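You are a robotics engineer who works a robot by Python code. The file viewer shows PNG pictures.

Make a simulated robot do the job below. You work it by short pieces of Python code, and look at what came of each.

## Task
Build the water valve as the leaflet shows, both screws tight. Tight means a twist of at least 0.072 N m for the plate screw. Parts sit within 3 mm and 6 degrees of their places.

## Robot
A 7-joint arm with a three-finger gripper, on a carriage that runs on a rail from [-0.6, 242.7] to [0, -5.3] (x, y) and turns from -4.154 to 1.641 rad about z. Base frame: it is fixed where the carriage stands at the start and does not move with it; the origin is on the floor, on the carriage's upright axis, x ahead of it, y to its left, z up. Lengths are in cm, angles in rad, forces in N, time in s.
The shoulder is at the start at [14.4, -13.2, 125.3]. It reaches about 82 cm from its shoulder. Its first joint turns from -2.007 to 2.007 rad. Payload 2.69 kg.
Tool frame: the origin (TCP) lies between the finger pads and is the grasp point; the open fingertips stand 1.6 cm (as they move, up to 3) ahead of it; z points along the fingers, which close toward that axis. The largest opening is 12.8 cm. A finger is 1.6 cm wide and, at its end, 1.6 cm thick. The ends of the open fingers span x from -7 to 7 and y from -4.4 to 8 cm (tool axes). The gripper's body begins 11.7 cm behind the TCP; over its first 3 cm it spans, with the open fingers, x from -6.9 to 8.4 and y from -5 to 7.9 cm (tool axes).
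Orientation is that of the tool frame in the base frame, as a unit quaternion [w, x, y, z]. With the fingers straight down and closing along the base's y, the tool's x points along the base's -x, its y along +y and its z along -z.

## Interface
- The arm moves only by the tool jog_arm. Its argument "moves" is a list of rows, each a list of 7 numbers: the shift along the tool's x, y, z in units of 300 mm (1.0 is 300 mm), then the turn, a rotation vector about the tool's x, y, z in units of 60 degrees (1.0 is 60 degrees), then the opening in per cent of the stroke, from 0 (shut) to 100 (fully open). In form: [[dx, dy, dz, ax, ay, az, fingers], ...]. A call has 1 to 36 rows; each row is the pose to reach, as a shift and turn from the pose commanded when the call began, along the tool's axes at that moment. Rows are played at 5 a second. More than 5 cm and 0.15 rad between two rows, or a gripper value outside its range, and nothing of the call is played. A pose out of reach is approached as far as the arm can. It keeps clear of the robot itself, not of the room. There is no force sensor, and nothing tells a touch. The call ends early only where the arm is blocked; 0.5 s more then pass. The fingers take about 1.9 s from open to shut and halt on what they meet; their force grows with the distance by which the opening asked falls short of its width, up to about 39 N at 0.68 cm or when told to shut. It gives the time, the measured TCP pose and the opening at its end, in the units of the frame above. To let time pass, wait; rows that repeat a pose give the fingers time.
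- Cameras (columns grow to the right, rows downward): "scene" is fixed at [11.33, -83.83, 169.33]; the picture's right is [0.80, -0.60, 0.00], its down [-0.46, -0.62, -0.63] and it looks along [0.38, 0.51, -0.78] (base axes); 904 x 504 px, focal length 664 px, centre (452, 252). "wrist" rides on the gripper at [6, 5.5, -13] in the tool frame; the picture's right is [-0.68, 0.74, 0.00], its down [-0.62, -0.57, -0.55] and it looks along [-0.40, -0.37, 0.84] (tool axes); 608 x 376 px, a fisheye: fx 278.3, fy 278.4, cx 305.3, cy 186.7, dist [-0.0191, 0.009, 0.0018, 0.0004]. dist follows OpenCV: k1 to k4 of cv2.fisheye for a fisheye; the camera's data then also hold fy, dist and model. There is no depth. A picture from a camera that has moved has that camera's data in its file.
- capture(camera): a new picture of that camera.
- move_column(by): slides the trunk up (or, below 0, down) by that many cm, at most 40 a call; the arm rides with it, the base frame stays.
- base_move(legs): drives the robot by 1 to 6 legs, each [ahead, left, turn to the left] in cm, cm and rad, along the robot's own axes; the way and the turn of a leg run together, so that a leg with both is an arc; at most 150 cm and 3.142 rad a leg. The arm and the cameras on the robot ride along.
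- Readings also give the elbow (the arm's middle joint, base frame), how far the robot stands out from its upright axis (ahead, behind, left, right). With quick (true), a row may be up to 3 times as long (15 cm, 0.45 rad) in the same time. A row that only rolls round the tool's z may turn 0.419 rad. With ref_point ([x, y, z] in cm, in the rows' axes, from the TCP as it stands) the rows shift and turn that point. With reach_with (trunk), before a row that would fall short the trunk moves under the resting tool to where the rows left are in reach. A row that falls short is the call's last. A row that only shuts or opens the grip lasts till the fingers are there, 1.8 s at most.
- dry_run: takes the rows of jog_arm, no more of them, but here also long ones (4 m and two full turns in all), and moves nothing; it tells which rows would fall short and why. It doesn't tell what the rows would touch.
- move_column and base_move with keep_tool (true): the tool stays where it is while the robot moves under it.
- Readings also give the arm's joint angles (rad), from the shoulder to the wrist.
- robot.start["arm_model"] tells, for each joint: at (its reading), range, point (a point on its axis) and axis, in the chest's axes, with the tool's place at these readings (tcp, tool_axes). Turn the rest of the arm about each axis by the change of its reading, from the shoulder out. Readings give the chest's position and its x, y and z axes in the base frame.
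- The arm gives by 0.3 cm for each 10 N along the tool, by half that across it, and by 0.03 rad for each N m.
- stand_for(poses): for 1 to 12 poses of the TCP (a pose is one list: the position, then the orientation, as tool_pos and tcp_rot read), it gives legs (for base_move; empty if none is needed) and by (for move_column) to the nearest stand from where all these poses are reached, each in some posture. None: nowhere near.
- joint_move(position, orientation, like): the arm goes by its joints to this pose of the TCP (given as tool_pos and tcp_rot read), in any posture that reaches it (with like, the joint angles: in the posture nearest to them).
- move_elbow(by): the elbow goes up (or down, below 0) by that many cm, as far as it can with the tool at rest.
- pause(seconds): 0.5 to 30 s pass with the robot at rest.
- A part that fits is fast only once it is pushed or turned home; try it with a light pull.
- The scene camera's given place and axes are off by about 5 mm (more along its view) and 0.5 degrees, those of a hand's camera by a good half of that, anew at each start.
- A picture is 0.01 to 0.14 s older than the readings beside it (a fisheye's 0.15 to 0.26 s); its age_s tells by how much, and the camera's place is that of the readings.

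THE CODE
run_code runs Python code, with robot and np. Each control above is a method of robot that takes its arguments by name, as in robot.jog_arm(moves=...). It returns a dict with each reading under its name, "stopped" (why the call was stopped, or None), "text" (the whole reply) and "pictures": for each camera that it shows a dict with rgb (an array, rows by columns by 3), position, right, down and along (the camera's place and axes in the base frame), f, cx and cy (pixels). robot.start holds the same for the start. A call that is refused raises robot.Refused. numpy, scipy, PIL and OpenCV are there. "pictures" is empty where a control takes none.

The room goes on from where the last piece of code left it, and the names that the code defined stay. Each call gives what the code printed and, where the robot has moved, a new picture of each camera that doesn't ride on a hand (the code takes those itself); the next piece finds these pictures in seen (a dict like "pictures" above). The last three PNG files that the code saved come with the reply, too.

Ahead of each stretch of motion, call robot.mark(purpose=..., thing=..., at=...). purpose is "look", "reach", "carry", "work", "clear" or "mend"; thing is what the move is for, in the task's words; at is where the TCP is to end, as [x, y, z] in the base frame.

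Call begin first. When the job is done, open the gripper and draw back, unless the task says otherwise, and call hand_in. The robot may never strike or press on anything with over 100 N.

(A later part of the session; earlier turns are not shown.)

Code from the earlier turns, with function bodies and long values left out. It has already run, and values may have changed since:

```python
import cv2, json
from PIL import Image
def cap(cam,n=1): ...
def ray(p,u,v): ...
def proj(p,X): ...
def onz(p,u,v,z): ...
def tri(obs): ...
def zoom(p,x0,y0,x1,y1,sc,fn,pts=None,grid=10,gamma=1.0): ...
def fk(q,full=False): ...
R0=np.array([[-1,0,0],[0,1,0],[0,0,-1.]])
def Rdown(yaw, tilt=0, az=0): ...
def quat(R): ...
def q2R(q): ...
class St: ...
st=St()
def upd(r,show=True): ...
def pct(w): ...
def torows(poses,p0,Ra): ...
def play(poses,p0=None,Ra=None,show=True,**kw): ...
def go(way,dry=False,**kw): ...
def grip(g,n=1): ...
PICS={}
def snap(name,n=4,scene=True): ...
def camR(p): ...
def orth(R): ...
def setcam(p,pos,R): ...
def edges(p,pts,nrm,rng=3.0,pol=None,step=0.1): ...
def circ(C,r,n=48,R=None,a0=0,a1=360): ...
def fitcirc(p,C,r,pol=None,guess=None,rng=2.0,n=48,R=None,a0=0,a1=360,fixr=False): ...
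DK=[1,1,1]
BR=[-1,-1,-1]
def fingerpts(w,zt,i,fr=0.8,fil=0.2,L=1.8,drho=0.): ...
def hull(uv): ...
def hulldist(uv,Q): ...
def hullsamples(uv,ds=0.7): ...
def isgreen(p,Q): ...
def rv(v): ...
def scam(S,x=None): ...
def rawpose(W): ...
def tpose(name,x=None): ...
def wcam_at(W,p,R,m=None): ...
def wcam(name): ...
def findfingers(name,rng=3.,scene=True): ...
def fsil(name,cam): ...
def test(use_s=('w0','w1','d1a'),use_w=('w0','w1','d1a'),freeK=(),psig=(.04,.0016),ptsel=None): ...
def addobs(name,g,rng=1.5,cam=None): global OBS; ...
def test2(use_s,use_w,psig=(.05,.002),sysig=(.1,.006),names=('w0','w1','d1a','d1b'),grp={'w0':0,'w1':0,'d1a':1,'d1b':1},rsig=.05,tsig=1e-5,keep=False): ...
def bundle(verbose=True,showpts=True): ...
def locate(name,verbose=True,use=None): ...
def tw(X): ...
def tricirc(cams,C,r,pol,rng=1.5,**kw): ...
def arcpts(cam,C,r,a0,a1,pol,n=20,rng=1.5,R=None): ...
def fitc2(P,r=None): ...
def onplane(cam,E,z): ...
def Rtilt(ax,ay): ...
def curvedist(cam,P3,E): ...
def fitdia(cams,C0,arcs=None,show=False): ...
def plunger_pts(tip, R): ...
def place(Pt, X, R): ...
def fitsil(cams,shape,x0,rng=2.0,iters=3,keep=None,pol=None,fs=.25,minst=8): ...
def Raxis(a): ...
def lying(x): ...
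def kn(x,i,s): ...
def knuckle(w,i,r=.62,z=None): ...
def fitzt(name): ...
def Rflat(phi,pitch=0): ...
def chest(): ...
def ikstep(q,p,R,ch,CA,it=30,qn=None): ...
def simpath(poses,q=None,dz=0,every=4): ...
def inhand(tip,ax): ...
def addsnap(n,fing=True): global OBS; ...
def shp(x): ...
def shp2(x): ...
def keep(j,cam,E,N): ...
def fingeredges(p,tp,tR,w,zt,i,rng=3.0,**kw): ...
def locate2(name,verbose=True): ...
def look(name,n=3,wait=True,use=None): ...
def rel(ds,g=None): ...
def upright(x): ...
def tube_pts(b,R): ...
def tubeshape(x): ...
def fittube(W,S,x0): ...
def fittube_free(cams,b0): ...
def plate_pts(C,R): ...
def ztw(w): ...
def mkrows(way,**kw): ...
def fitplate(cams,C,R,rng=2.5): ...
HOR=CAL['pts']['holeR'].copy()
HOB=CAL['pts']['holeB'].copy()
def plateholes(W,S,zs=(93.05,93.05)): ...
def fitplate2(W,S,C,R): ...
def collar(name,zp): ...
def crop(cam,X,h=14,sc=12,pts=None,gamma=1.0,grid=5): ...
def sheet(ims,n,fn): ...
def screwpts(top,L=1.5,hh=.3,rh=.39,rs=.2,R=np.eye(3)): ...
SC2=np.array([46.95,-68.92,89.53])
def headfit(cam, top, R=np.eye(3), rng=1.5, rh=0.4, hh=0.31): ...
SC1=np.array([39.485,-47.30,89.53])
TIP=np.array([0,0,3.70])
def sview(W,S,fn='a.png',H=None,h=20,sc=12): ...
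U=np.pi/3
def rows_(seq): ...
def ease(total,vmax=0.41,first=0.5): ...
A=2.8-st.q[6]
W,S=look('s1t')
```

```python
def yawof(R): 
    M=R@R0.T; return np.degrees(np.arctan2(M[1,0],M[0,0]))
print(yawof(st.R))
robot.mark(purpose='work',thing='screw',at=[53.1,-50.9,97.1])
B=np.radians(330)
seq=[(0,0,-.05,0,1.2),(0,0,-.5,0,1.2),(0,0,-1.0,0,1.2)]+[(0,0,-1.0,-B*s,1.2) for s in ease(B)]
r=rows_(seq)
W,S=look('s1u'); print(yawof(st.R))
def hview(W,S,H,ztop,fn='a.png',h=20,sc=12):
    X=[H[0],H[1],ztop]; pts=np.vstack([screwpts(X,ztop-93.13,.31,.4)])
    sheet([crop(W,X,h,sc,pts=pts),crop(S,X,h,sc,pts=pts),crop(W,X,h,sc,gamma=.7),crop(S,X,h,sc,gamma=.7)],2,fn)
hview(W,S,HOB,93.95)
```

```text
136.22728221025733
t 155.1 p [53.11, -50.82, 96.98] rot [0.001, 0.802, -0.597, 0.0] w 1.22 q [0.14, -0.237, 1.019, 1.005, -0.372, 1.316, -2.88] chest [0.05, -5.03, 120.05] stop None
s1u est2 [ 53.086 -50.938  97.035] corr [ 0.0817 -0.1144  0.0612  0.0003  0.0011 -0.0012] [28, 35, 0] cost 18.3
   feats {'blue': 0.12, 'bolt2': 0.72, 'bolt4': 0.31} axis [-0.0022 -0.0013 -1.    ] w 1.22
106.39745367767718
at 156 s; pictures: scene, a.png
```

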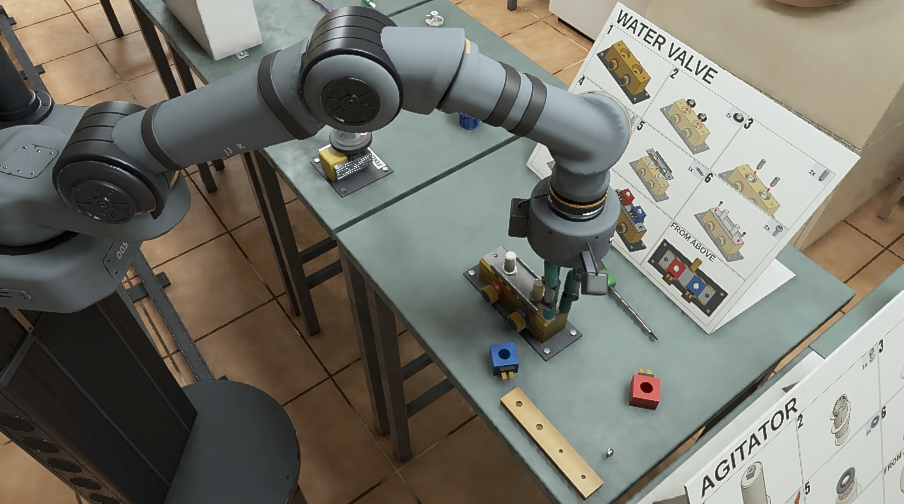

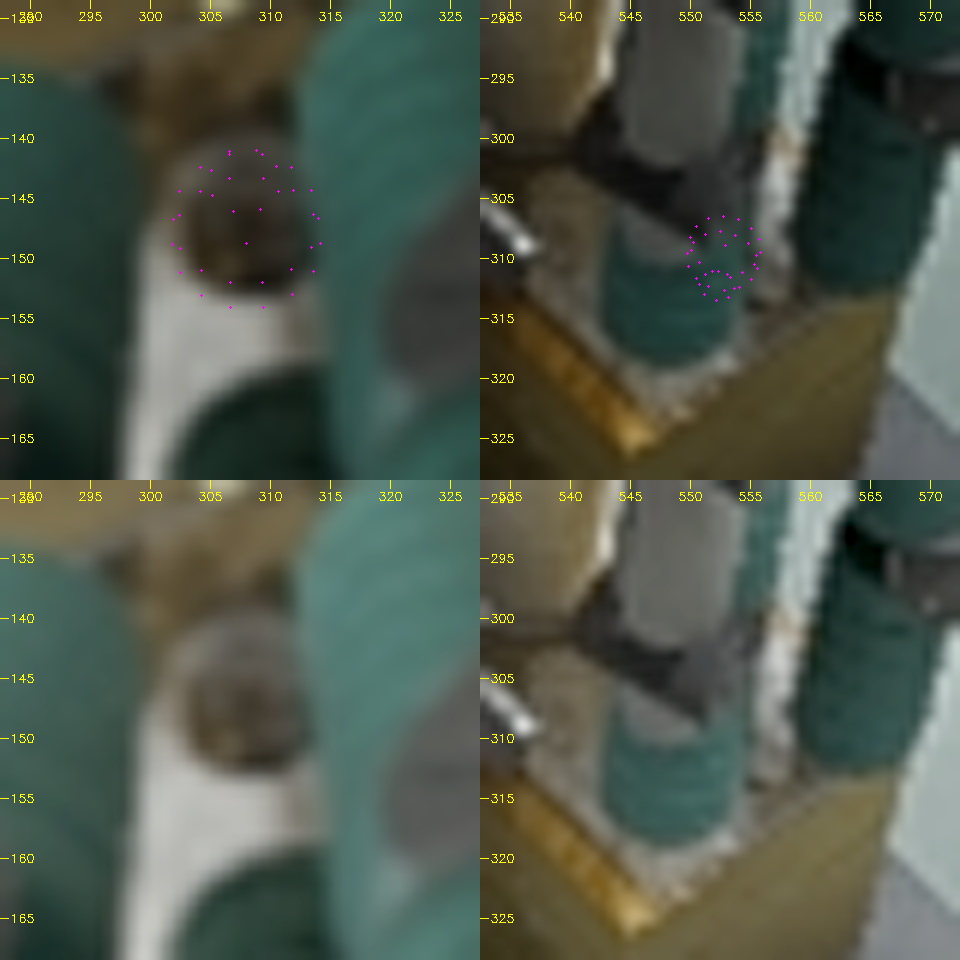

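```python
def stroke(H,ztip,wg=.4,adv=.05,back=True,lift=1.0,A=None):
    """from the hover: down so that the fingertips are at ztip, grip, turn, let go, up, wind back"""
    tgt=np.array([H[0],H[1],ztip+ztw(.85)]); d=(tgt-st.p)@st.R; dx,dy,dz=d; A=B if A is None else A
    r=rows_([(dx*.7,dy*.7,dz*.6,0,1.2),(dx,dy,dz,0,1.2),(dx,dy,dz,0,1.2),(dx,dy,dz,0,wg)]); wheld=st.w
    seq=[(0,0,adv*s,A*s,wg) for s in ease(A)]
    r=rows_(seq); wend=st.w; zend=st.p[2]
    if back:
        r=rows_([(0,0,-.02,0,1.2),(0,0,-lift*.5,0,1.2),(0,0,-lift,0,1.2)]+[(0,0,-lift,-A*s,1.2) for s in ease(A)])
    return wheld,wend,zend
robot.mark(purpose='work',thing='screw',at=[53.1,-50.9,96.05])
print(stroke(HOB+[0,-.01,0],93.28))
W,S=look('s1v'); hview(W,S,HOB,93.75)
```

```text
t 156.9 p [53.19, -50.87, 95.95] rot [0.0, 0.801, -0.599, -0.002] w 0.89 q [0.141, -0.237, 1.04, 1.007, -0.361, 1.292, -2.868] chest [0.03, -5.03, 120.05] stop None
t 160.5 p [53.16, -50.83, 96.03] rot [0.0, 0.928, -0.372, 0.0] w 0.89 q [-0.532, 0.641, 1.161, 0.75, -0.419, 1.461, 2.625] chest [0.04, -5.02, 120.31] stop None
t 164.8 p [53.06, -50.67, 97.03] rot [0.001, 0.802, -0.597, -0.002] w 1.23 q [0.148, -0.251, 1.028, 0.998, -0.372, 1.318, -2.876] chest [0.02, -5.01, 120.32] stop None
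(0.89, 0.89, np.float64(96.03))
s1v est2 [ 53.149 -50.783  96.989] corr [ 0.1594 -0.1511 -0.0359 -0.0012 -0.0007 -0.0006] [19, 38, 0] cost 13.1
   feats {'blue': 0.07, 'bolt4': 0.11} axis [-0.0028 -0.0031 -1.    ] w 1.23
at 165 s; pictures: scene, a.png
```

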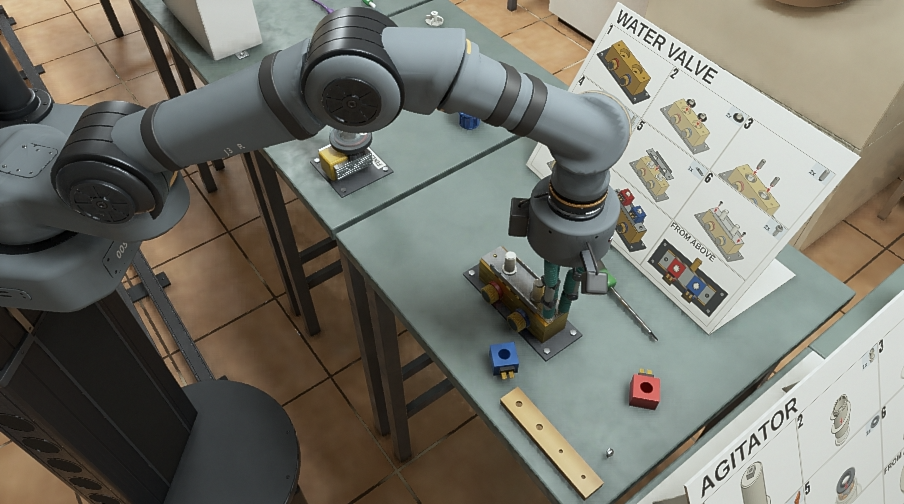

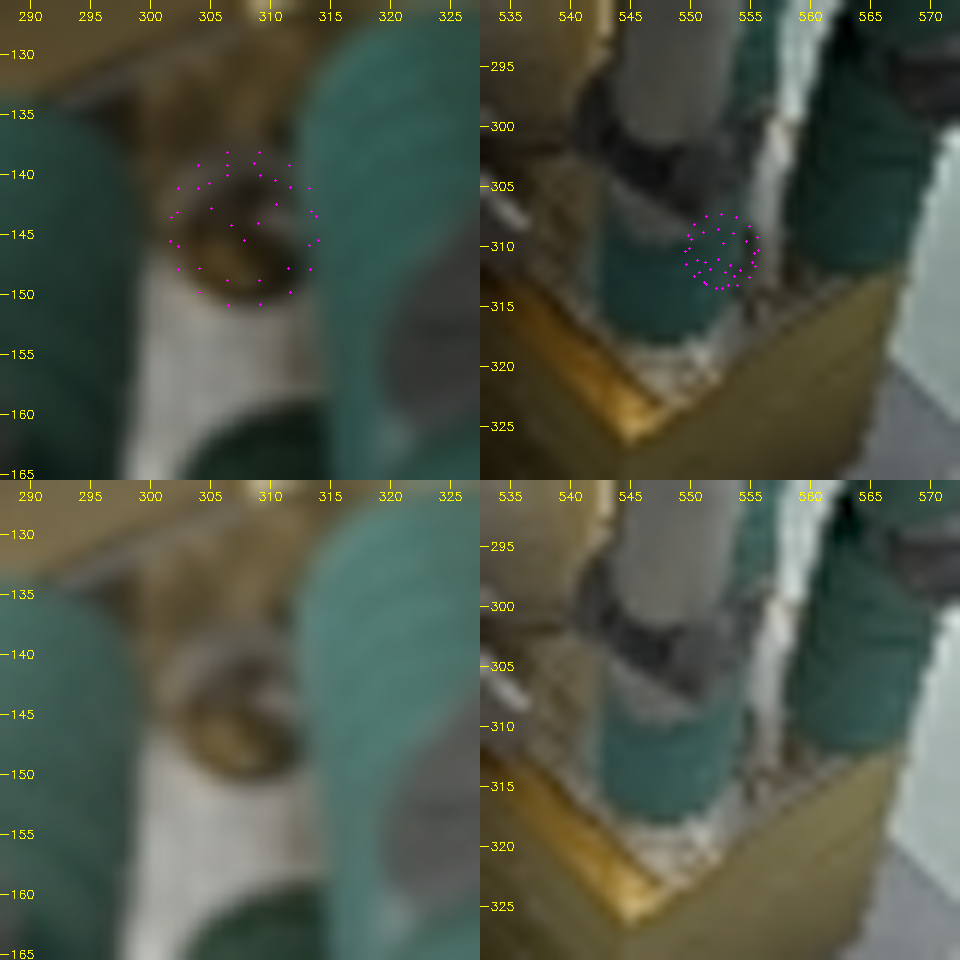

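```python
Wu,Su=wcam('s1u'),scam(PICS['s1u'][1]); Wv,Sv=wcam('s1v'),scam(PICS['s1v'][1])
sheet([zoom(Wu,200,20,420,200,4,None,gamma=.7),zoom(Wv,200,20,420,200,4,None,gamma=.7)],1,'a.png')
sheet([zoom(x,470,240,580,335,6,None,gamma=.7) for x in (scam(PICS['s1a'][1]),scam(PICS['s1t'][1]),Su,Sv)],2,'b.png')
Image.fromarray(Wv['rgb']).resize((1216,752)).save('c.png')
```

```text
at 165 s; pictures: a.png, b.png, c.png
```

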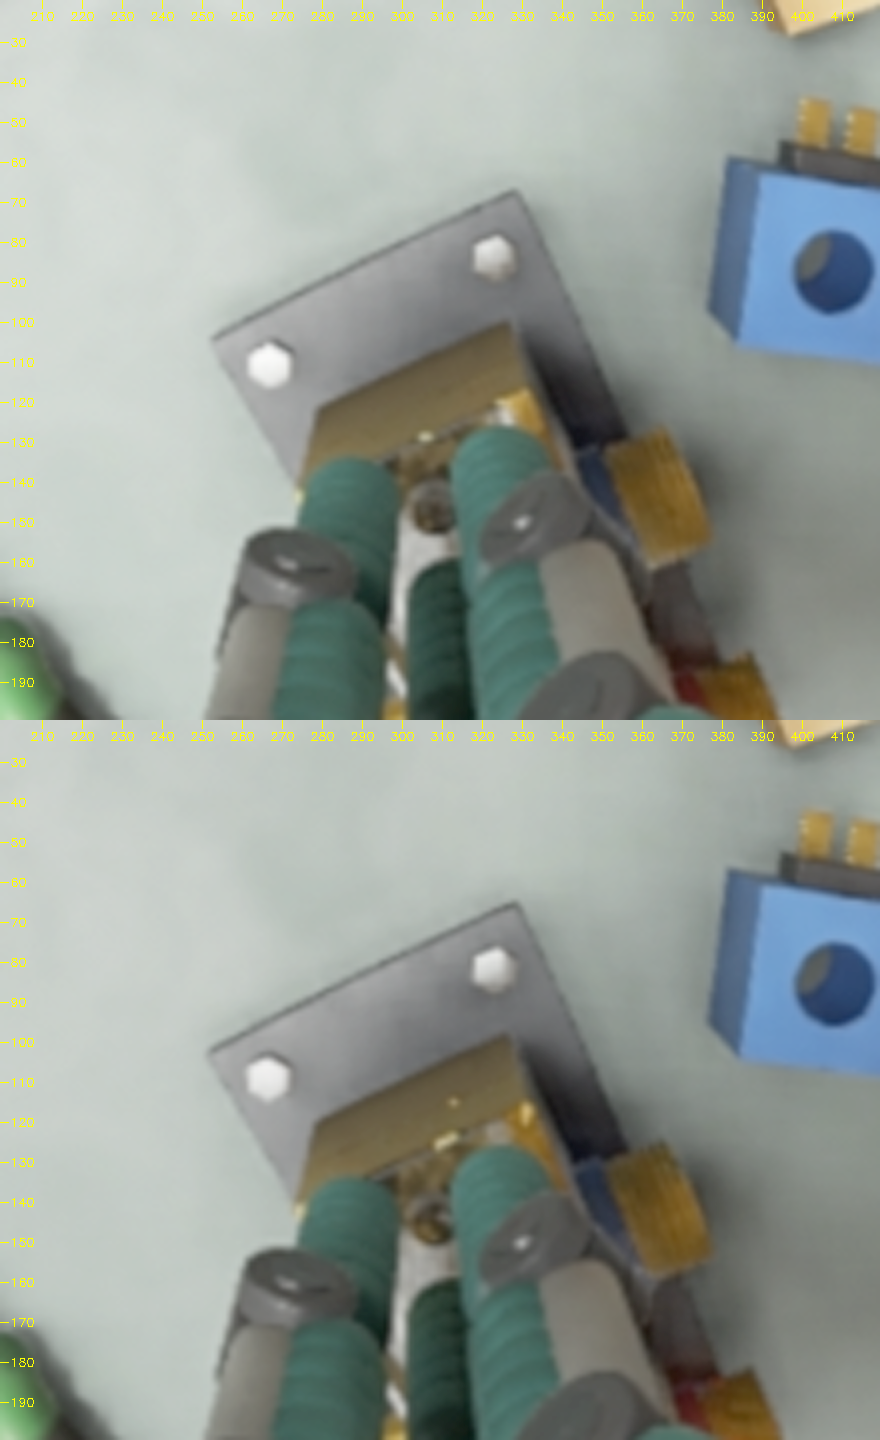

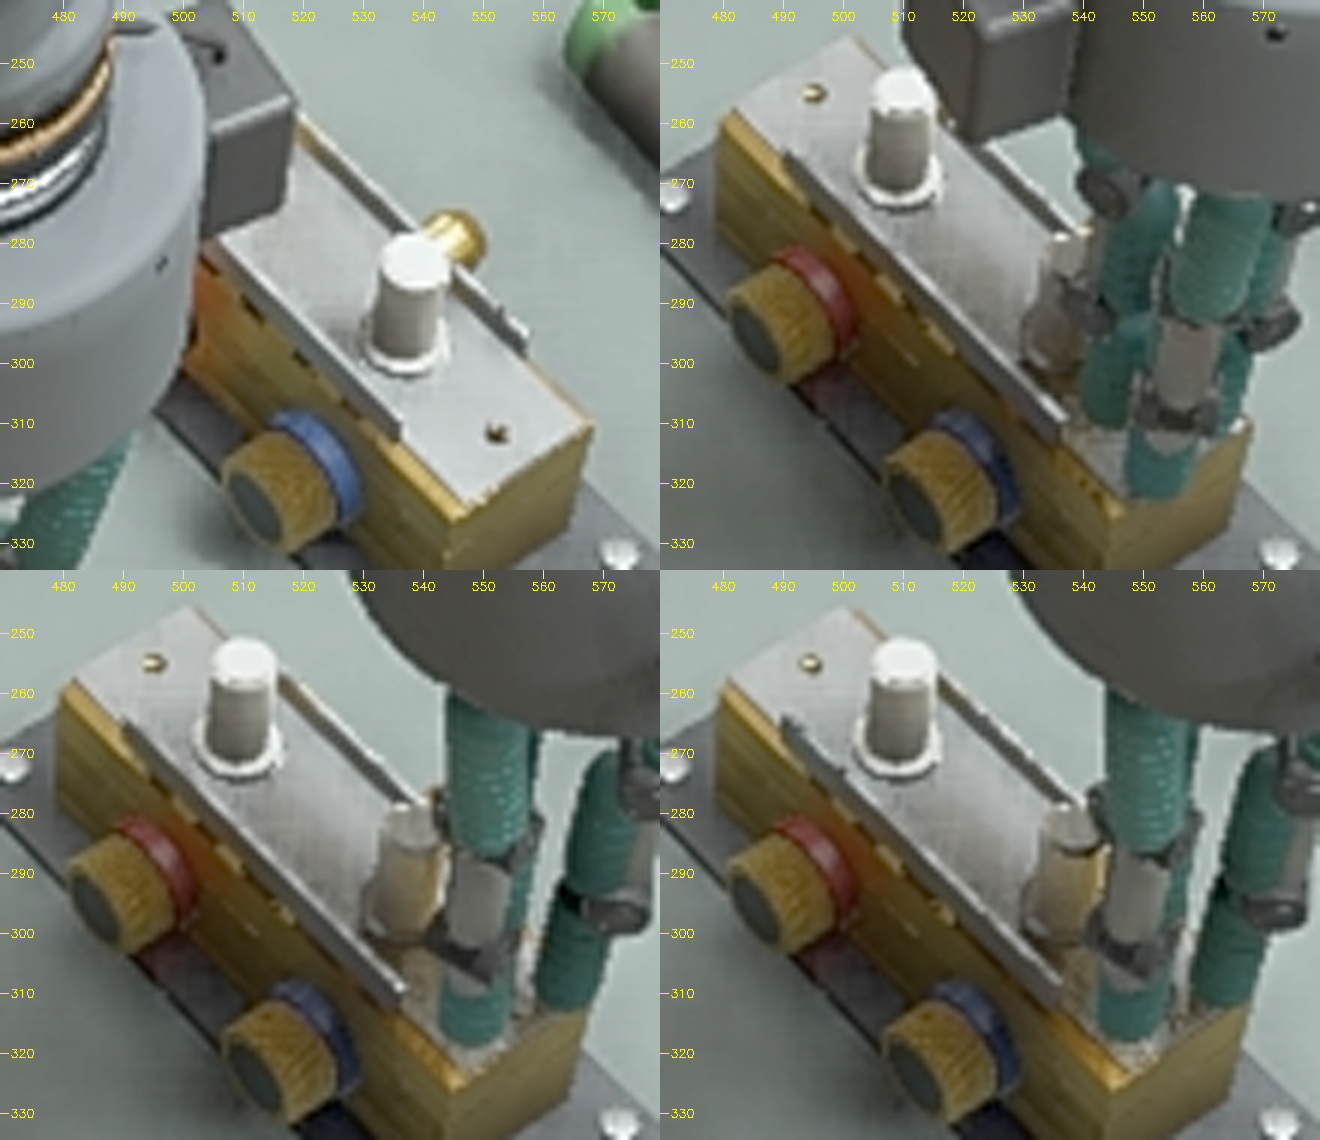

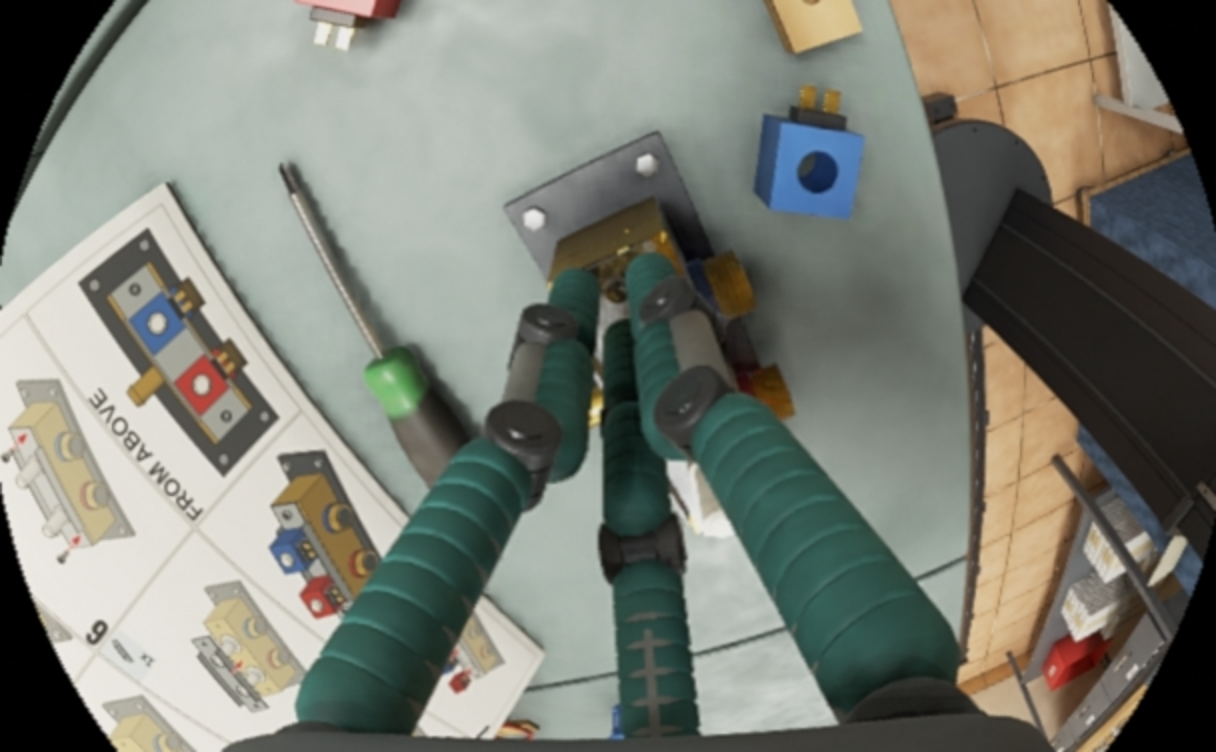

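```python
def strokes(H,ztip,n,wg=.4,adv=.06,lift=.9,k=.75,A=None,back=True):
    tgt=np.array([H[0],H[1],ztip+ztw(.85)]); d=(tgt-st.p)@st.R; dx,dy,dz=d[0]*k,d[1]*k,d[2]; A=B if A is None else A; out=[]
    for i in range(n):
        rows_([(dx*.7,dy*.7,dz*.6,0,1.2),(dx,dy,dz,0,1.2),(dx,dy,dz,0,wg)]); w0=st.w
        rows_([(0,0,adv*s,A*s,wg) for s in ease(A)]); out.append((w0,st.w,float(st.p[2])))
        if back or i<n-1:
            rows_([(0,0,-.1,0,1.2),(0,0,-lift*.7,0,1.2)]+[(0,0,-lift,-A*s,1.2) for s in ease(A)])
        dx=dy=0; dz=lift-adv*.5
    return out
robot.mark(purpose='work',thing='screw',at=[53.1,-50.9,96.0])
print(strokes(HOB+[0,-.01,0],93.27,2,adv=.04))
W,S=look('s1w'); hview(W,S,HOB,93.6)
```

```text
t 167.1 p [53.11, -50.91, 96.22] rot [-0.001, 0.8, -0.6, -0.001] w 0.89 q [0.15, -0.25, 1.044, 0.998, -0.361, 1.299, -2.868] chest [-0.01, -4.99, 120.32] stop None
t 170.8 p [53.17, -50.86, 96.04] rot [0.0, 0.927, -0.374, 0.001] w 0.89 q [-0.515, 0.618, 1.147, 0.768, -0.419, 1.456, 2.639] chest [-0.08, -5.08, 120.04] stop None
Traceback (most recent call last):
  File "code88", line 11, in <module>
    print(strokes(HOB+[0,-.01,0],93.27,2,adv=.04))
          ~~~~~~~^^^^^^^^^^^^^^^^^^^^^^^^^^^^^^^^
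  File "code88", line 7, in strokes
    rows_([(0,0,-.1,0,1.2),(0,0,-lift*.7,0,1.2)]+[(0,0,-lift,-A*s,1.2) for s in ease(A)])
    ~~~~~^^^^^^^^^^^^^^^^^^^^^^^^^^^^^^^^^^^^^^^^^^^^^^^^^^^^^^^^^^^^^^^^^^^^^^^^^^^^^^^^
  File "code84", line 5, in rows_
    r=robot.jog_arm(moves=rows); st.g=rows[-1][6]; upd(r)
Refused: row 3 steps farther than a row can; nothing moved
at 171 s; pictures: scene
```

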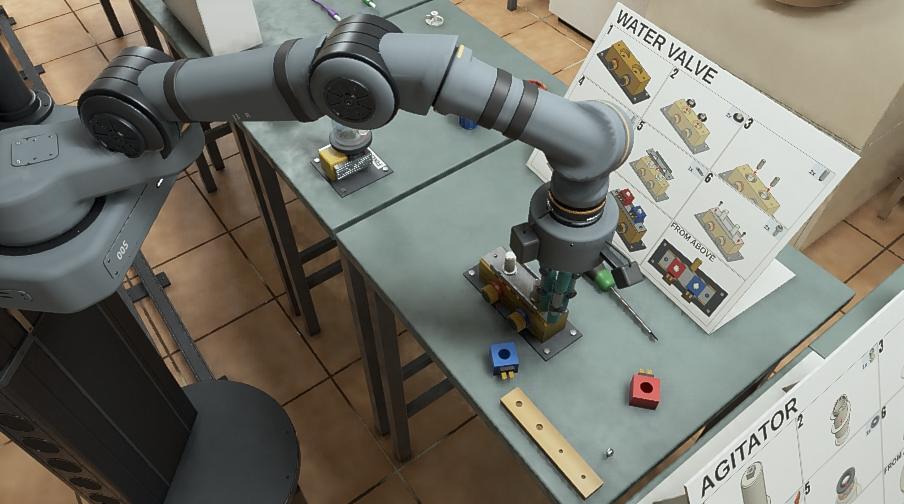

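```python
def windback(lift=.9,A=None):
    A=B if A is None else A
    return rows_([(0,0,-.15,0,1.2),(0,0,-lift,0,1.2)]+[(0,0,-lift,-A*s,1.2) for s in ease(A)])
def turn(d,wg=.4,adv=.04,A=None):
    A=B if A is None else A; dx,dy,dz=d
    rows_([(dx*.7,dy*.7,dz*.6,0,1.2),(dx,dy,dz,0,1.2),(dx,dy,dz,0,wg)]); w0=st.w
    rows_([(0,0,adv*s,A*s,wg) for s in ease(A)]); return (w0,st.w,float(st.p[2]))
robot.mark(purpose='work',thing='screw',at=[53.1,-50.9,96.0])
windback(); print(turn((0,0,.88))); windback()
W,S=look('s1w'); hview(W,S,HOB,93.6)
```

```text
t 174.7 p [53.21, -50.9, 96.9] rot [0.002, 0.802, -0.597, -0.002] w 1.2 q [0.157, -0.26, 1.031, 0.984, -0.379, 1.332, -2.88] chest [-0.06, -5.07, 120.04] stop None
t 176.1 p [53.15, -50.88, 96.0] rot [0.001, 0.801, -0.599, -0.002] w 0.85 q [0.159, -0.265, 1.044, 0.997, -0.367, 1.3, -2.862] chest [-0.06, -5.07, 120.04] stop None
t 179.7 p [53.14, -50.9, 95.98] rot [-0.001, 0.928, -0.372, -0.003] w 0.85 q [-0.487, 0.583, 1.147, 0.787, -0.41, 1.436, 2.646] chest [-0.02, -5.0, 120.43] stop None
(0.85, 0.85, 95.98)
t 183.7 p [53.15, -50.83, 96.73] rot [0.0, 0.802, -0.598, -0.001] w 1.2 q [0.166, -0.271, 1.04, 0.988, -0.37, 1.318, -2.871] chest [0.0, -4.98, 120.43] stop None
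s1w est2 [ 53.098 -50.93   96.806] corr [ 0.0571 -0.1404  0.0089 -0.      0.0001 -0.0019] [28, 38, 0] cost 18.0
   feats {'blue': 0.09, 'bolt2': 0.84, 'bolt4': 0.41} axis [-0.003  0.001 -1.   ] w 1.2
at 184 s; pictures: scene, a.png
```

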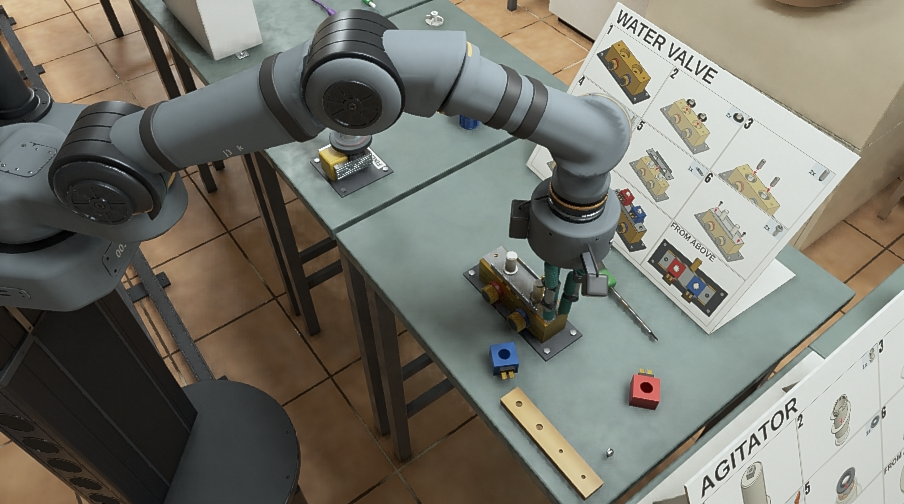

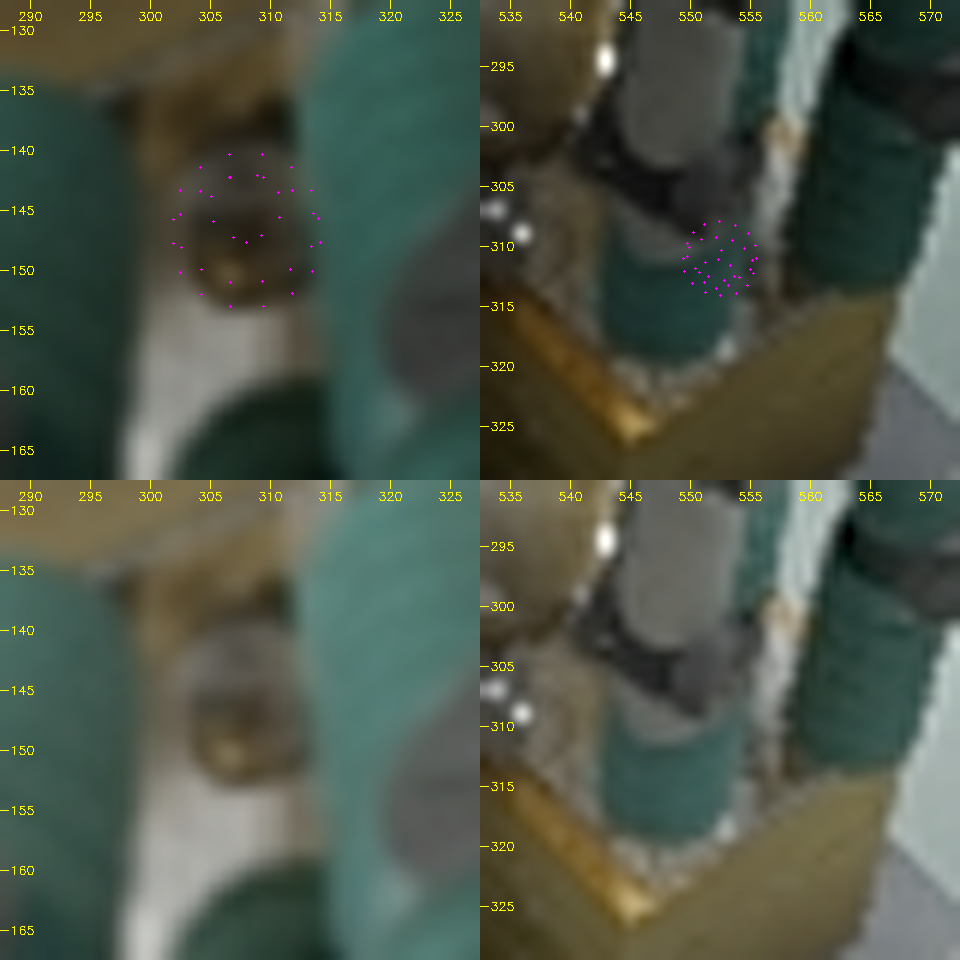

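```python
def enh(cam,X,h=9,sc=22):
    u=proj(cam,X); M=np.array([[1/sc,0,u[0]-h],[0,1/sc,u[1]-h]])
    g=cam['rgb'].astype(np.float32); g=g+1.0*(g-cv2.GaussianBlur(g,(0,0),1.2))
    im=cv2.warpAffine(g,M,(2*h*sc,2*h*sc),flags=cv2.INTER_LANCZOS4|cv2.WARP_INVERSE_MAP)
    c=im[h*sc//2:3*h*sc//2,h*sc//2:3*h*sc//2]; lo,hi=np.percentile(c,[0.5,99.5])
    return (np.clip((im-lo)/(hi-lo)/1.1,0,1)**.8*255).astype(np.uint8)
sheet([enh(wcam('s1a'),SC1),enh(wcam('s1b'),SC1),enh(wcam('s1p'),tpose('s1p')[0]-[0,0,2.19]),enh(wcam('s1u'),[*HOB[:2],93.78]),enh(wcam('s1v'),[*HOB[:2],93.72]),enh(wcam('s1w'),[*HOB[:2],93.6])],3,'a.png')
zoom(S,470,240,580,335,8,'b.png',gamma=.7)
zoom(W,20,60,200,260,5,'c.png',gamma=.9)
```

```text
at 184 s; pictures: a.png, b.png, c.png
```

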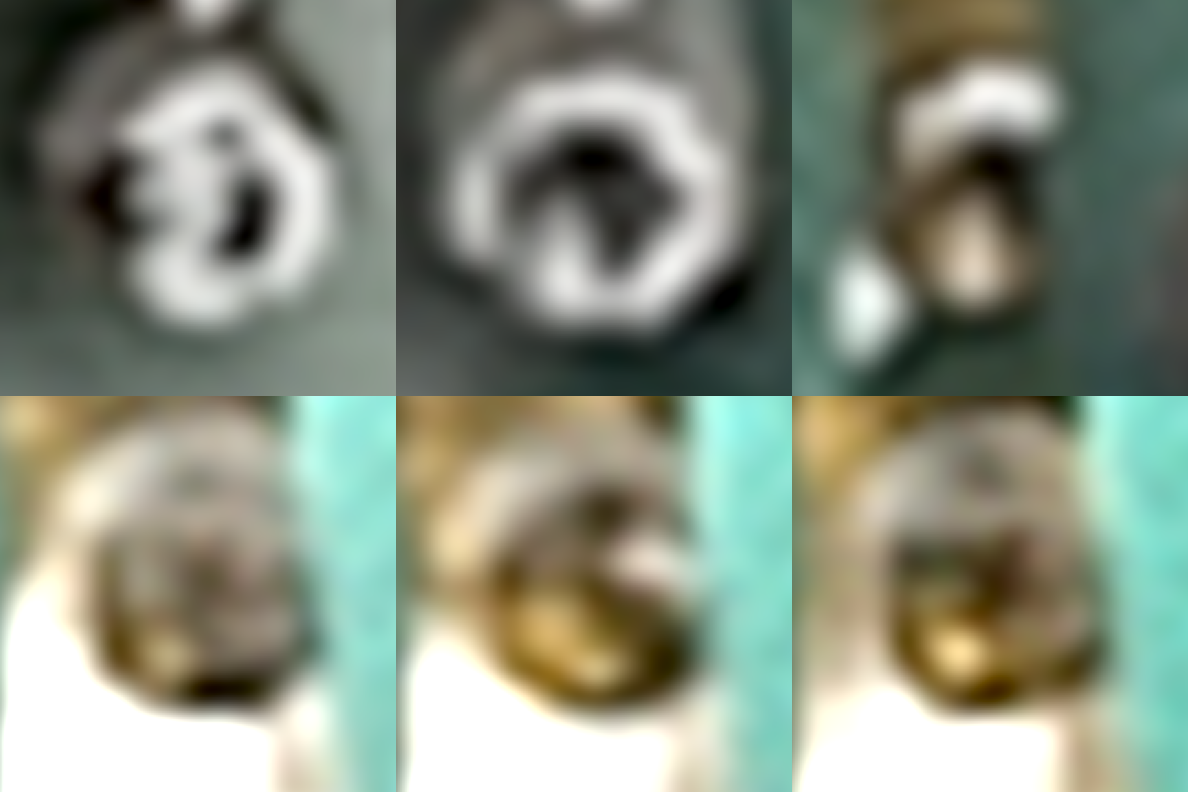

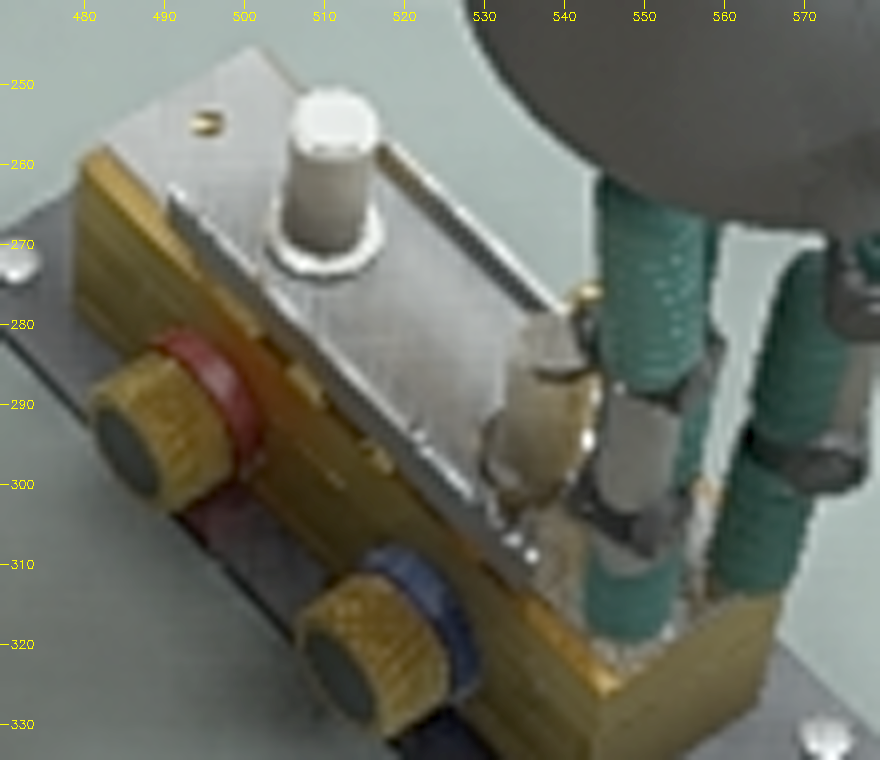

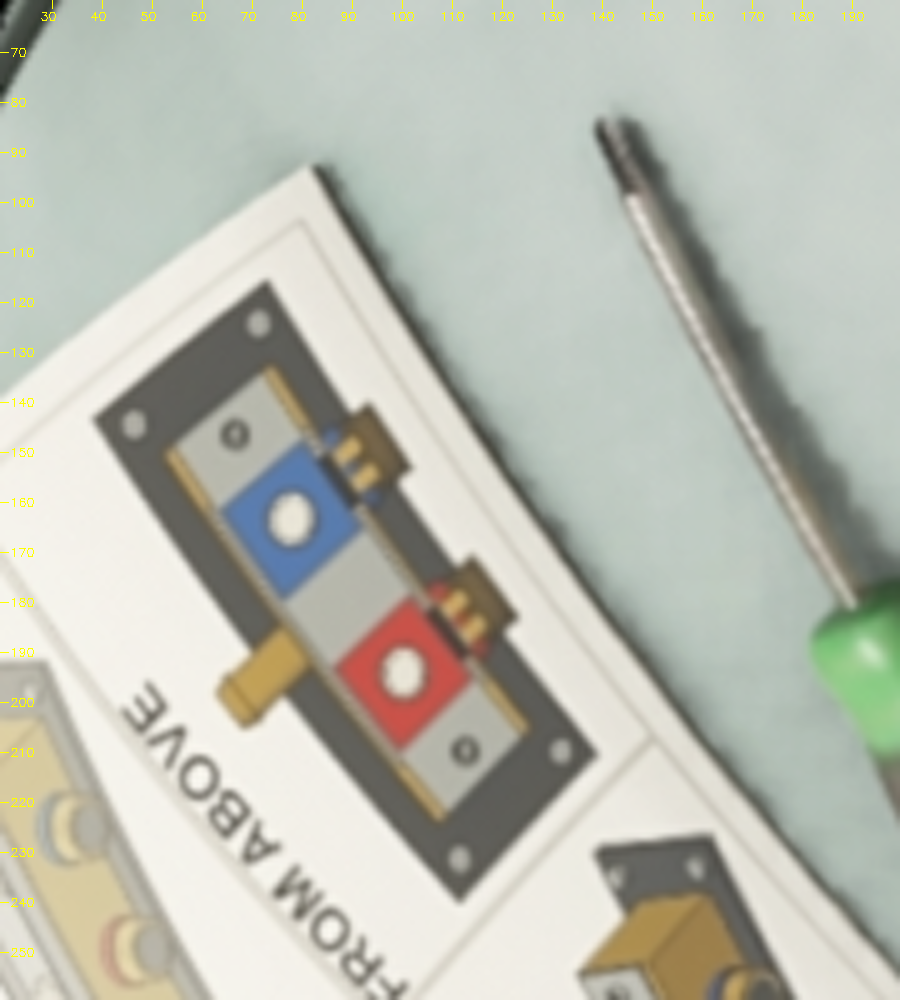

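```python
for nm in ['s1t','s1u','s1v','s1w']:
    Sx=scam(PICS[nm][1]); cs,rr,e,P=fitcirc(Sx,[HOR[0],HOR[1],93.13],.29,DK,rng=1.5); X=onz(Sx,*cs,93.13)
    ct,rr2,e2,P=fitcirc(Sx,[53.11,-41.62,96.3],.72,BR,rng=2); T=onz(Sx,*ct,96.3)
    print(nm,cs.round(2),(X-HOR)[:2].round(3),round(rr,2),'tube top',T.round(2))
for tilt in (12,14,16):
    R2=Rdown(-145,tilt,-55); p2=place([0,0,ztw(.85)-.5],SC2,R2)
    r=robot.stand_for(poses=[list(p2)+list(quat(R2))]); print(tilt,p2.round(2),r['text'])
```

```text
s1t [495.12 255.13] [0.091 0.127] 0.34 tube top [ 53.24 -41.44  96.3 ]
s1u [495.09 255.09] [0.093 0.135] 0.34 tube top [ 53.15 -41.58  96.3 ]
s1v [495.33 256.13] [-0.004 -0.038] 0.17 tube top [ 53.17 -41.56  96.3 ]
s1w [495.45 255.01] [0.143 0.116] 0.32 tube top [ 53.28 -41.64  96.3 ]
12 [ 46.68 -68.53  91.75] legs: []
by: 0.0
14 [ 46.63 -68.47  91.73] legs: []
by: 0.0
16 [ 46.59 -68.41  91.71] legs: []
by: 0.0
at 184 s; pictures: scene
```

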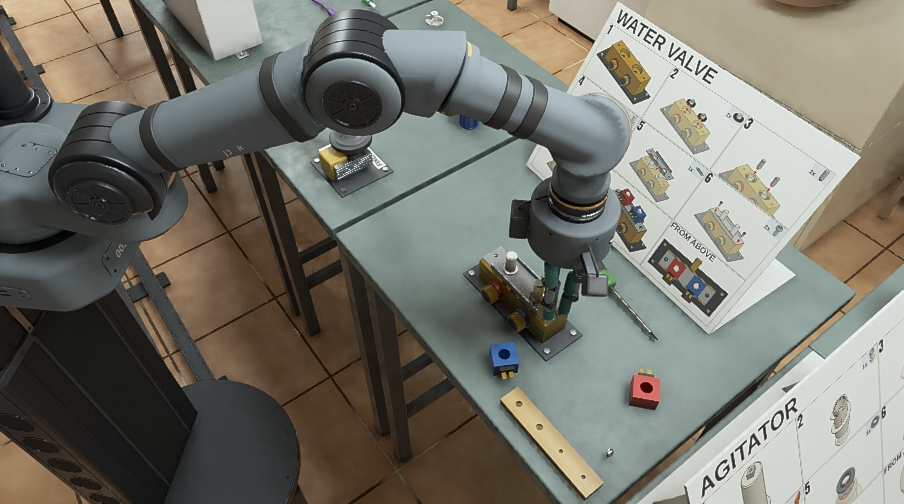

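```python
R2=Rdown(-25,14,-55); HT=np.array([0,0,ztw(.85)-.5]); p2=place(HT,SC2,R2); p1=st.p.copy(); Rc=st.R.copy()
hov=p2-1.6*R2[:,2]
way=[(p1+[0,-.3,1.2],Rc,None),(p1+[-1,-4,2.0],Rdown(70,4,-55),None),([49,-62,97.5],Rdown(10,11,-55),pct(2.0)),(hov+[0,.3,1.2],Rdown(-20,14,-55),None),(hov,R2,None)]
go(way+[(p2,R2,None)],dry=True,wmax=.14)
simpath(mkrows(way+[(p2,R2,None)],wmax=.14),every=3)
```

```text
20 rows; every row is in reach
0 [ 0.16 -0.26  1.04  0.97 -0.38  1.35 -2.89] 0.0 elbow [ 35. -37. 132.] wrist [ 53. -51. 126.]
3 [ 0.16 -0.22  1.01  0.98 -0.37  1.31 -2.56] 0.0 elbow [ 34. -38. 133.] wrist [ 52. -52. 126.]
6 [ 0.16 -0.18  1.    1.   -0.36  1.25 -2.18] 0.0 elbow [ 33. -39. 133.] wrist [ 50. -54. 127.]
9 [ 0.16 -0.12  0.99  1.05 -0.32  1.14 -1.8 ] 0.0 elbow [ 32. -40. 133.] wrist [ 48. -56. 126.]
12 [ 0.15 -0.05  0.99  1.07 -0.3   1.05 -1.41] 0.0 elbow [ 32. -41. 133.] wrist [ 46. -57. 125.]
15 [ 0.14  0.03  1.07  1.   -0.27  1.   -1.07] 0.0 elbow [ 31. -43. 131.] wrist [ 44. -60. 123.]
18 [ 0.13  0.09  1.2   0.86 -0.26  0.98 -0.8 ] 0.0 elbow [ 30. -44. 127.] wrist [ 43. -63. 120.]
19 [ 0.14  0.09  1.23  0.83 -0.26  0.98 -0.8 ] 0.0 elbow [ 30. -45. 127.] wrist [ 43. -63. 119.]
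at 184 s; pictures: scene
```

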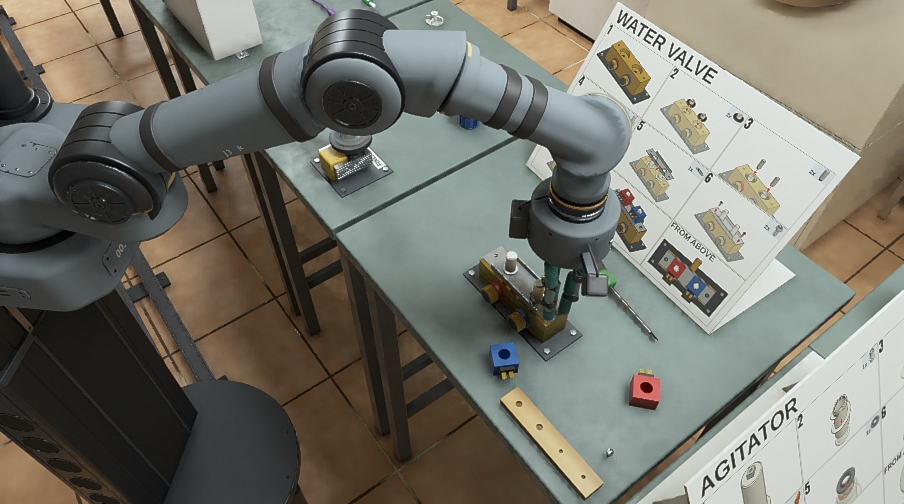

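```python
def way2(tilt):
    R2=Rdown(-25,tilt,-55); p2=place(HT,SC2,R2); hov=p2-1.6*R2[:,2]
    return R2,p2,[(p1+[0,-.3,1.2],Rc,None),(p1+[-1,-4,2.0],Rdown(70,4,-55),None),([49,-62,97.5],Rdown(10,tilt*.85,-55),pct(2.0)),(hov+[0,.3,1.2],Rdown(-20,tilt,-55),None),(hov,R2,None)]
for tilt in (9,10,11,12):
    R2,p2,way=way2(tilt); print(tilt); go(way+[(p2,R2,None)],dry=True,wmax=.14)
    print(simpath(mkrows(way+[(p2,R2,None)],wmax=.14),every=0))
```

```text
9
20 rows; would fall short: row 19, 20 (row 19: the arm is stretched; short by 0.9 cm and 0.035 rad; no clear posture reaches the last pose from here; it does with the tool turned by [-0.244, 0.105, -0.035] rad about the base axes; with reach_with the robot looks for a place from which the rows are in reach)
(array([ 0.15082851,  0.06910346,  1.4487182 ,  0.31636849, -0.40900798,  1.43297933, -0.94195337]), np.float64(0.34804754216435213))
10
20 rows; every row is in reach
(array([ 0.19325452,  0.01390484,  1.44706056,  0.3222338 , -0.40599964,  1.41736949, -0.92346552]), np.float64(0.009493938455175871))
11
20 rows; every row is in reach
(array([ 0.15522219,  0.06335685,  1.34746901,  0.54875166, -0.34109496,  1.2386129 , -0.8731859 ]), np.float64(0.009505911843962888))
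12
20 rows; every row is in reach
(array([ 0.14633918,  0.07500287,  1.29768883,  0.66505349, -0.30673527,  1.13627942, -0.84304002]), np.float64(0.009519931475180293))
at 184 s; pictures: scene
```

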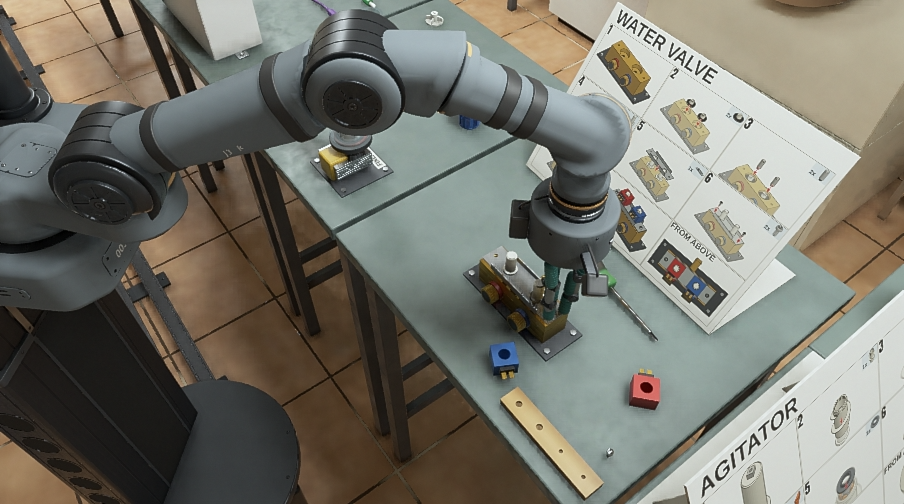

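```python
R2,p2,way=way2(11.5)
robot.mark(purpose='reach',thing='screw',at=p2.round(1).tolist())
go(way,wmax=.14)
W,S=look('s2a')
sheet([crop(W,SC2,24,10,pts=screwpts(SC2,1.51,.31,.4)),crop(S,SC2,24,10,pts=screwpts(SC2,1.51,.31,.4)),crop(W,SC2,24,10),crop(S,SC2,24,10)],2,'a.png')
Image.fromarray(W['rgb']).resize((1216,752)).save('c.png')
print((SC2-st.p)@st.R)
```

```text
t 188.2 p [46.45, -68.18, 93.44] rot [0.073, 0.215, 0.972, -0.066] w 2.03 q [0.143, 0.079, 1.251, 0.693, -0.318, 1.171, -0.857] chest [-0.03, -5.0, 120.43] stop None
s2a est2 [ 46.463 -68.235  93.402] corr [-0.0482 -0.0973 -0.1054 -0.0013 -0.0001 -0.0013] [24, 17, 45] cost 10.8
   feats {'bolt4': 0.11, 'red': 0.07, 'w3': 0.13, 'w4': 0.14} axis [ 0.1146 -0.1628 -0.98  ] w 2.03
[-0.04759067 -0.02342661  3.96184809]
at 189 s; pictures: scene, a.png, c.png
```

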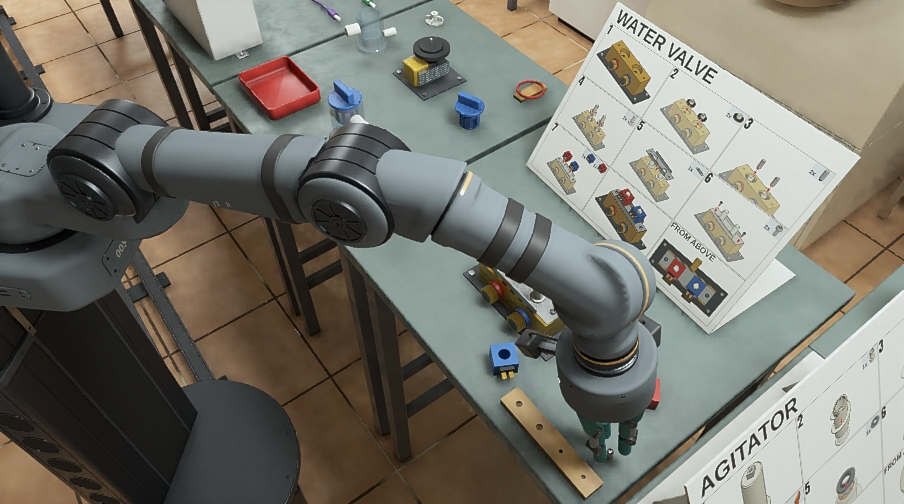

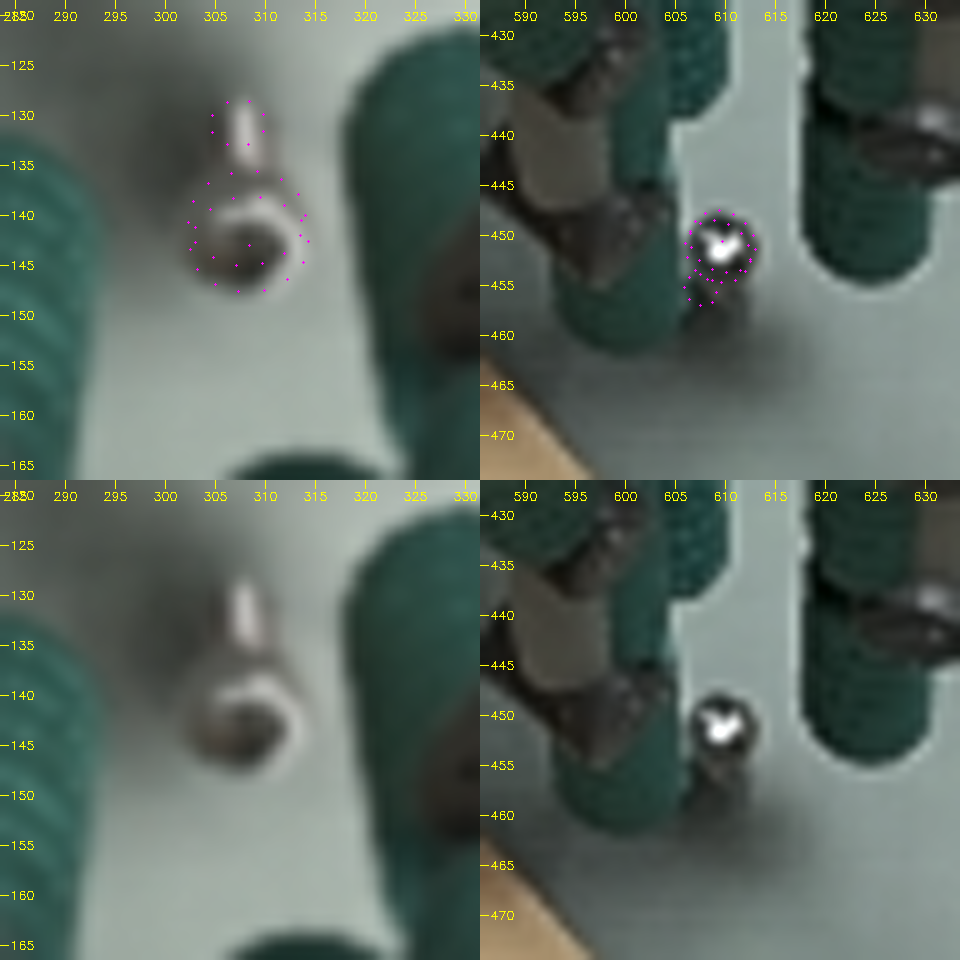

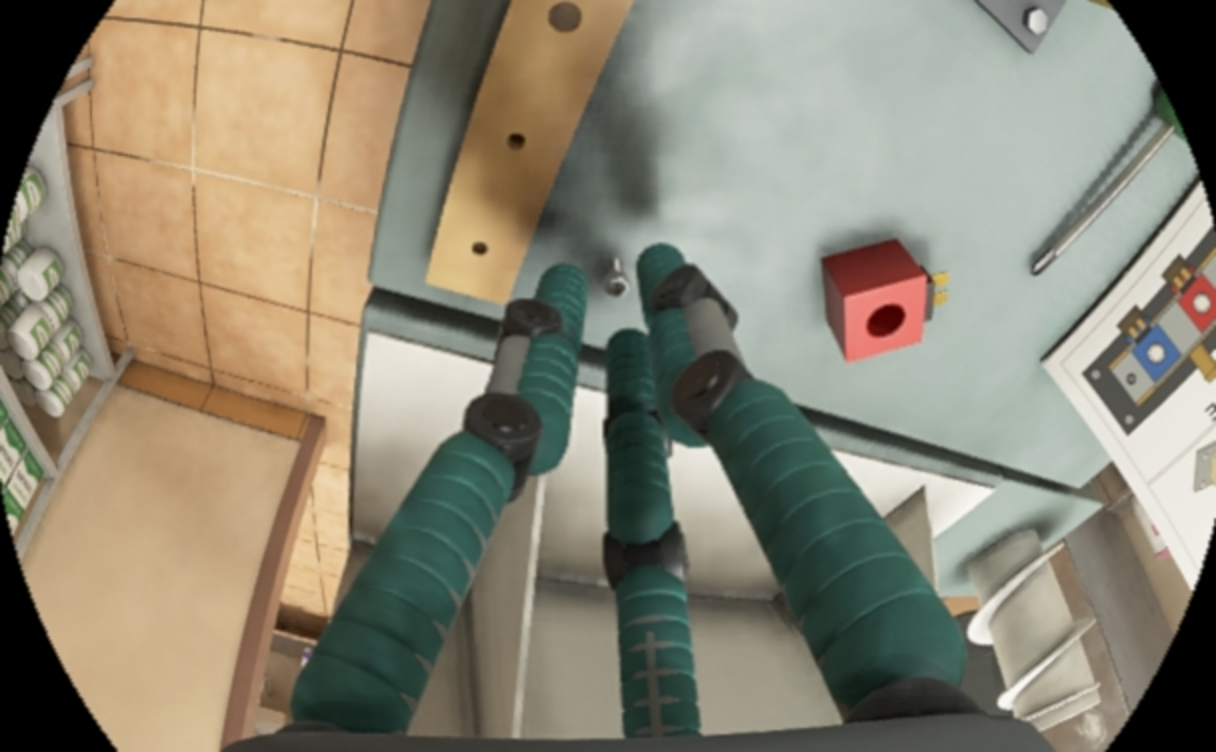

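```python
tgt=place([0,0,ztw(.85)-.37],SC2-[0,0,.155],st.R)
robot.mark(purpose='reach',thing='screw',at=tgt.round(1).tolist())
go([(tgt,st.R,pct(1.5))],vmax=1.0)
W,S=look('s2b')
sheet([crop(W,SC2,24,10,pts=screwpts(SC2,1.51,.31,.4)),crop(S,SC2,24,10,pts=screwpts(SC2,1.51,.31,.4)),crop(W,SC2,24,10),crop(S,SC2,24,10)],2,'a.png')
print((SC2-[0,0,.155]-st.p)@st.R)
```

```text
t 190.0 p [46.69, -68.49, 91.72] rot [0.074, 0.214, 0.972, -0.067] w 1.48 q [0.155, 0.063, 1.321, 0.609, -0.325, 1.187, -0.859] chest [-0.03, -5.0, 120.43] stop None
s2b est2 [ 46.737 -68.561  91.679] corr [-0.0648 -0.0767 -0.0207 -0.0009 -0.0004 -0.0011] [26, 20, 34] cost 13.5
   feats {'bolt4': 0.14, 'red': 0.06, 'w3': 0.11, 'w4': 0.15} axis [ 0.1146 -0.1628 -0.98  ] w 1.48
[ 0.06027975 -0.00217969  2.34055376]
at 191 s; pictures: scene, a.png
```

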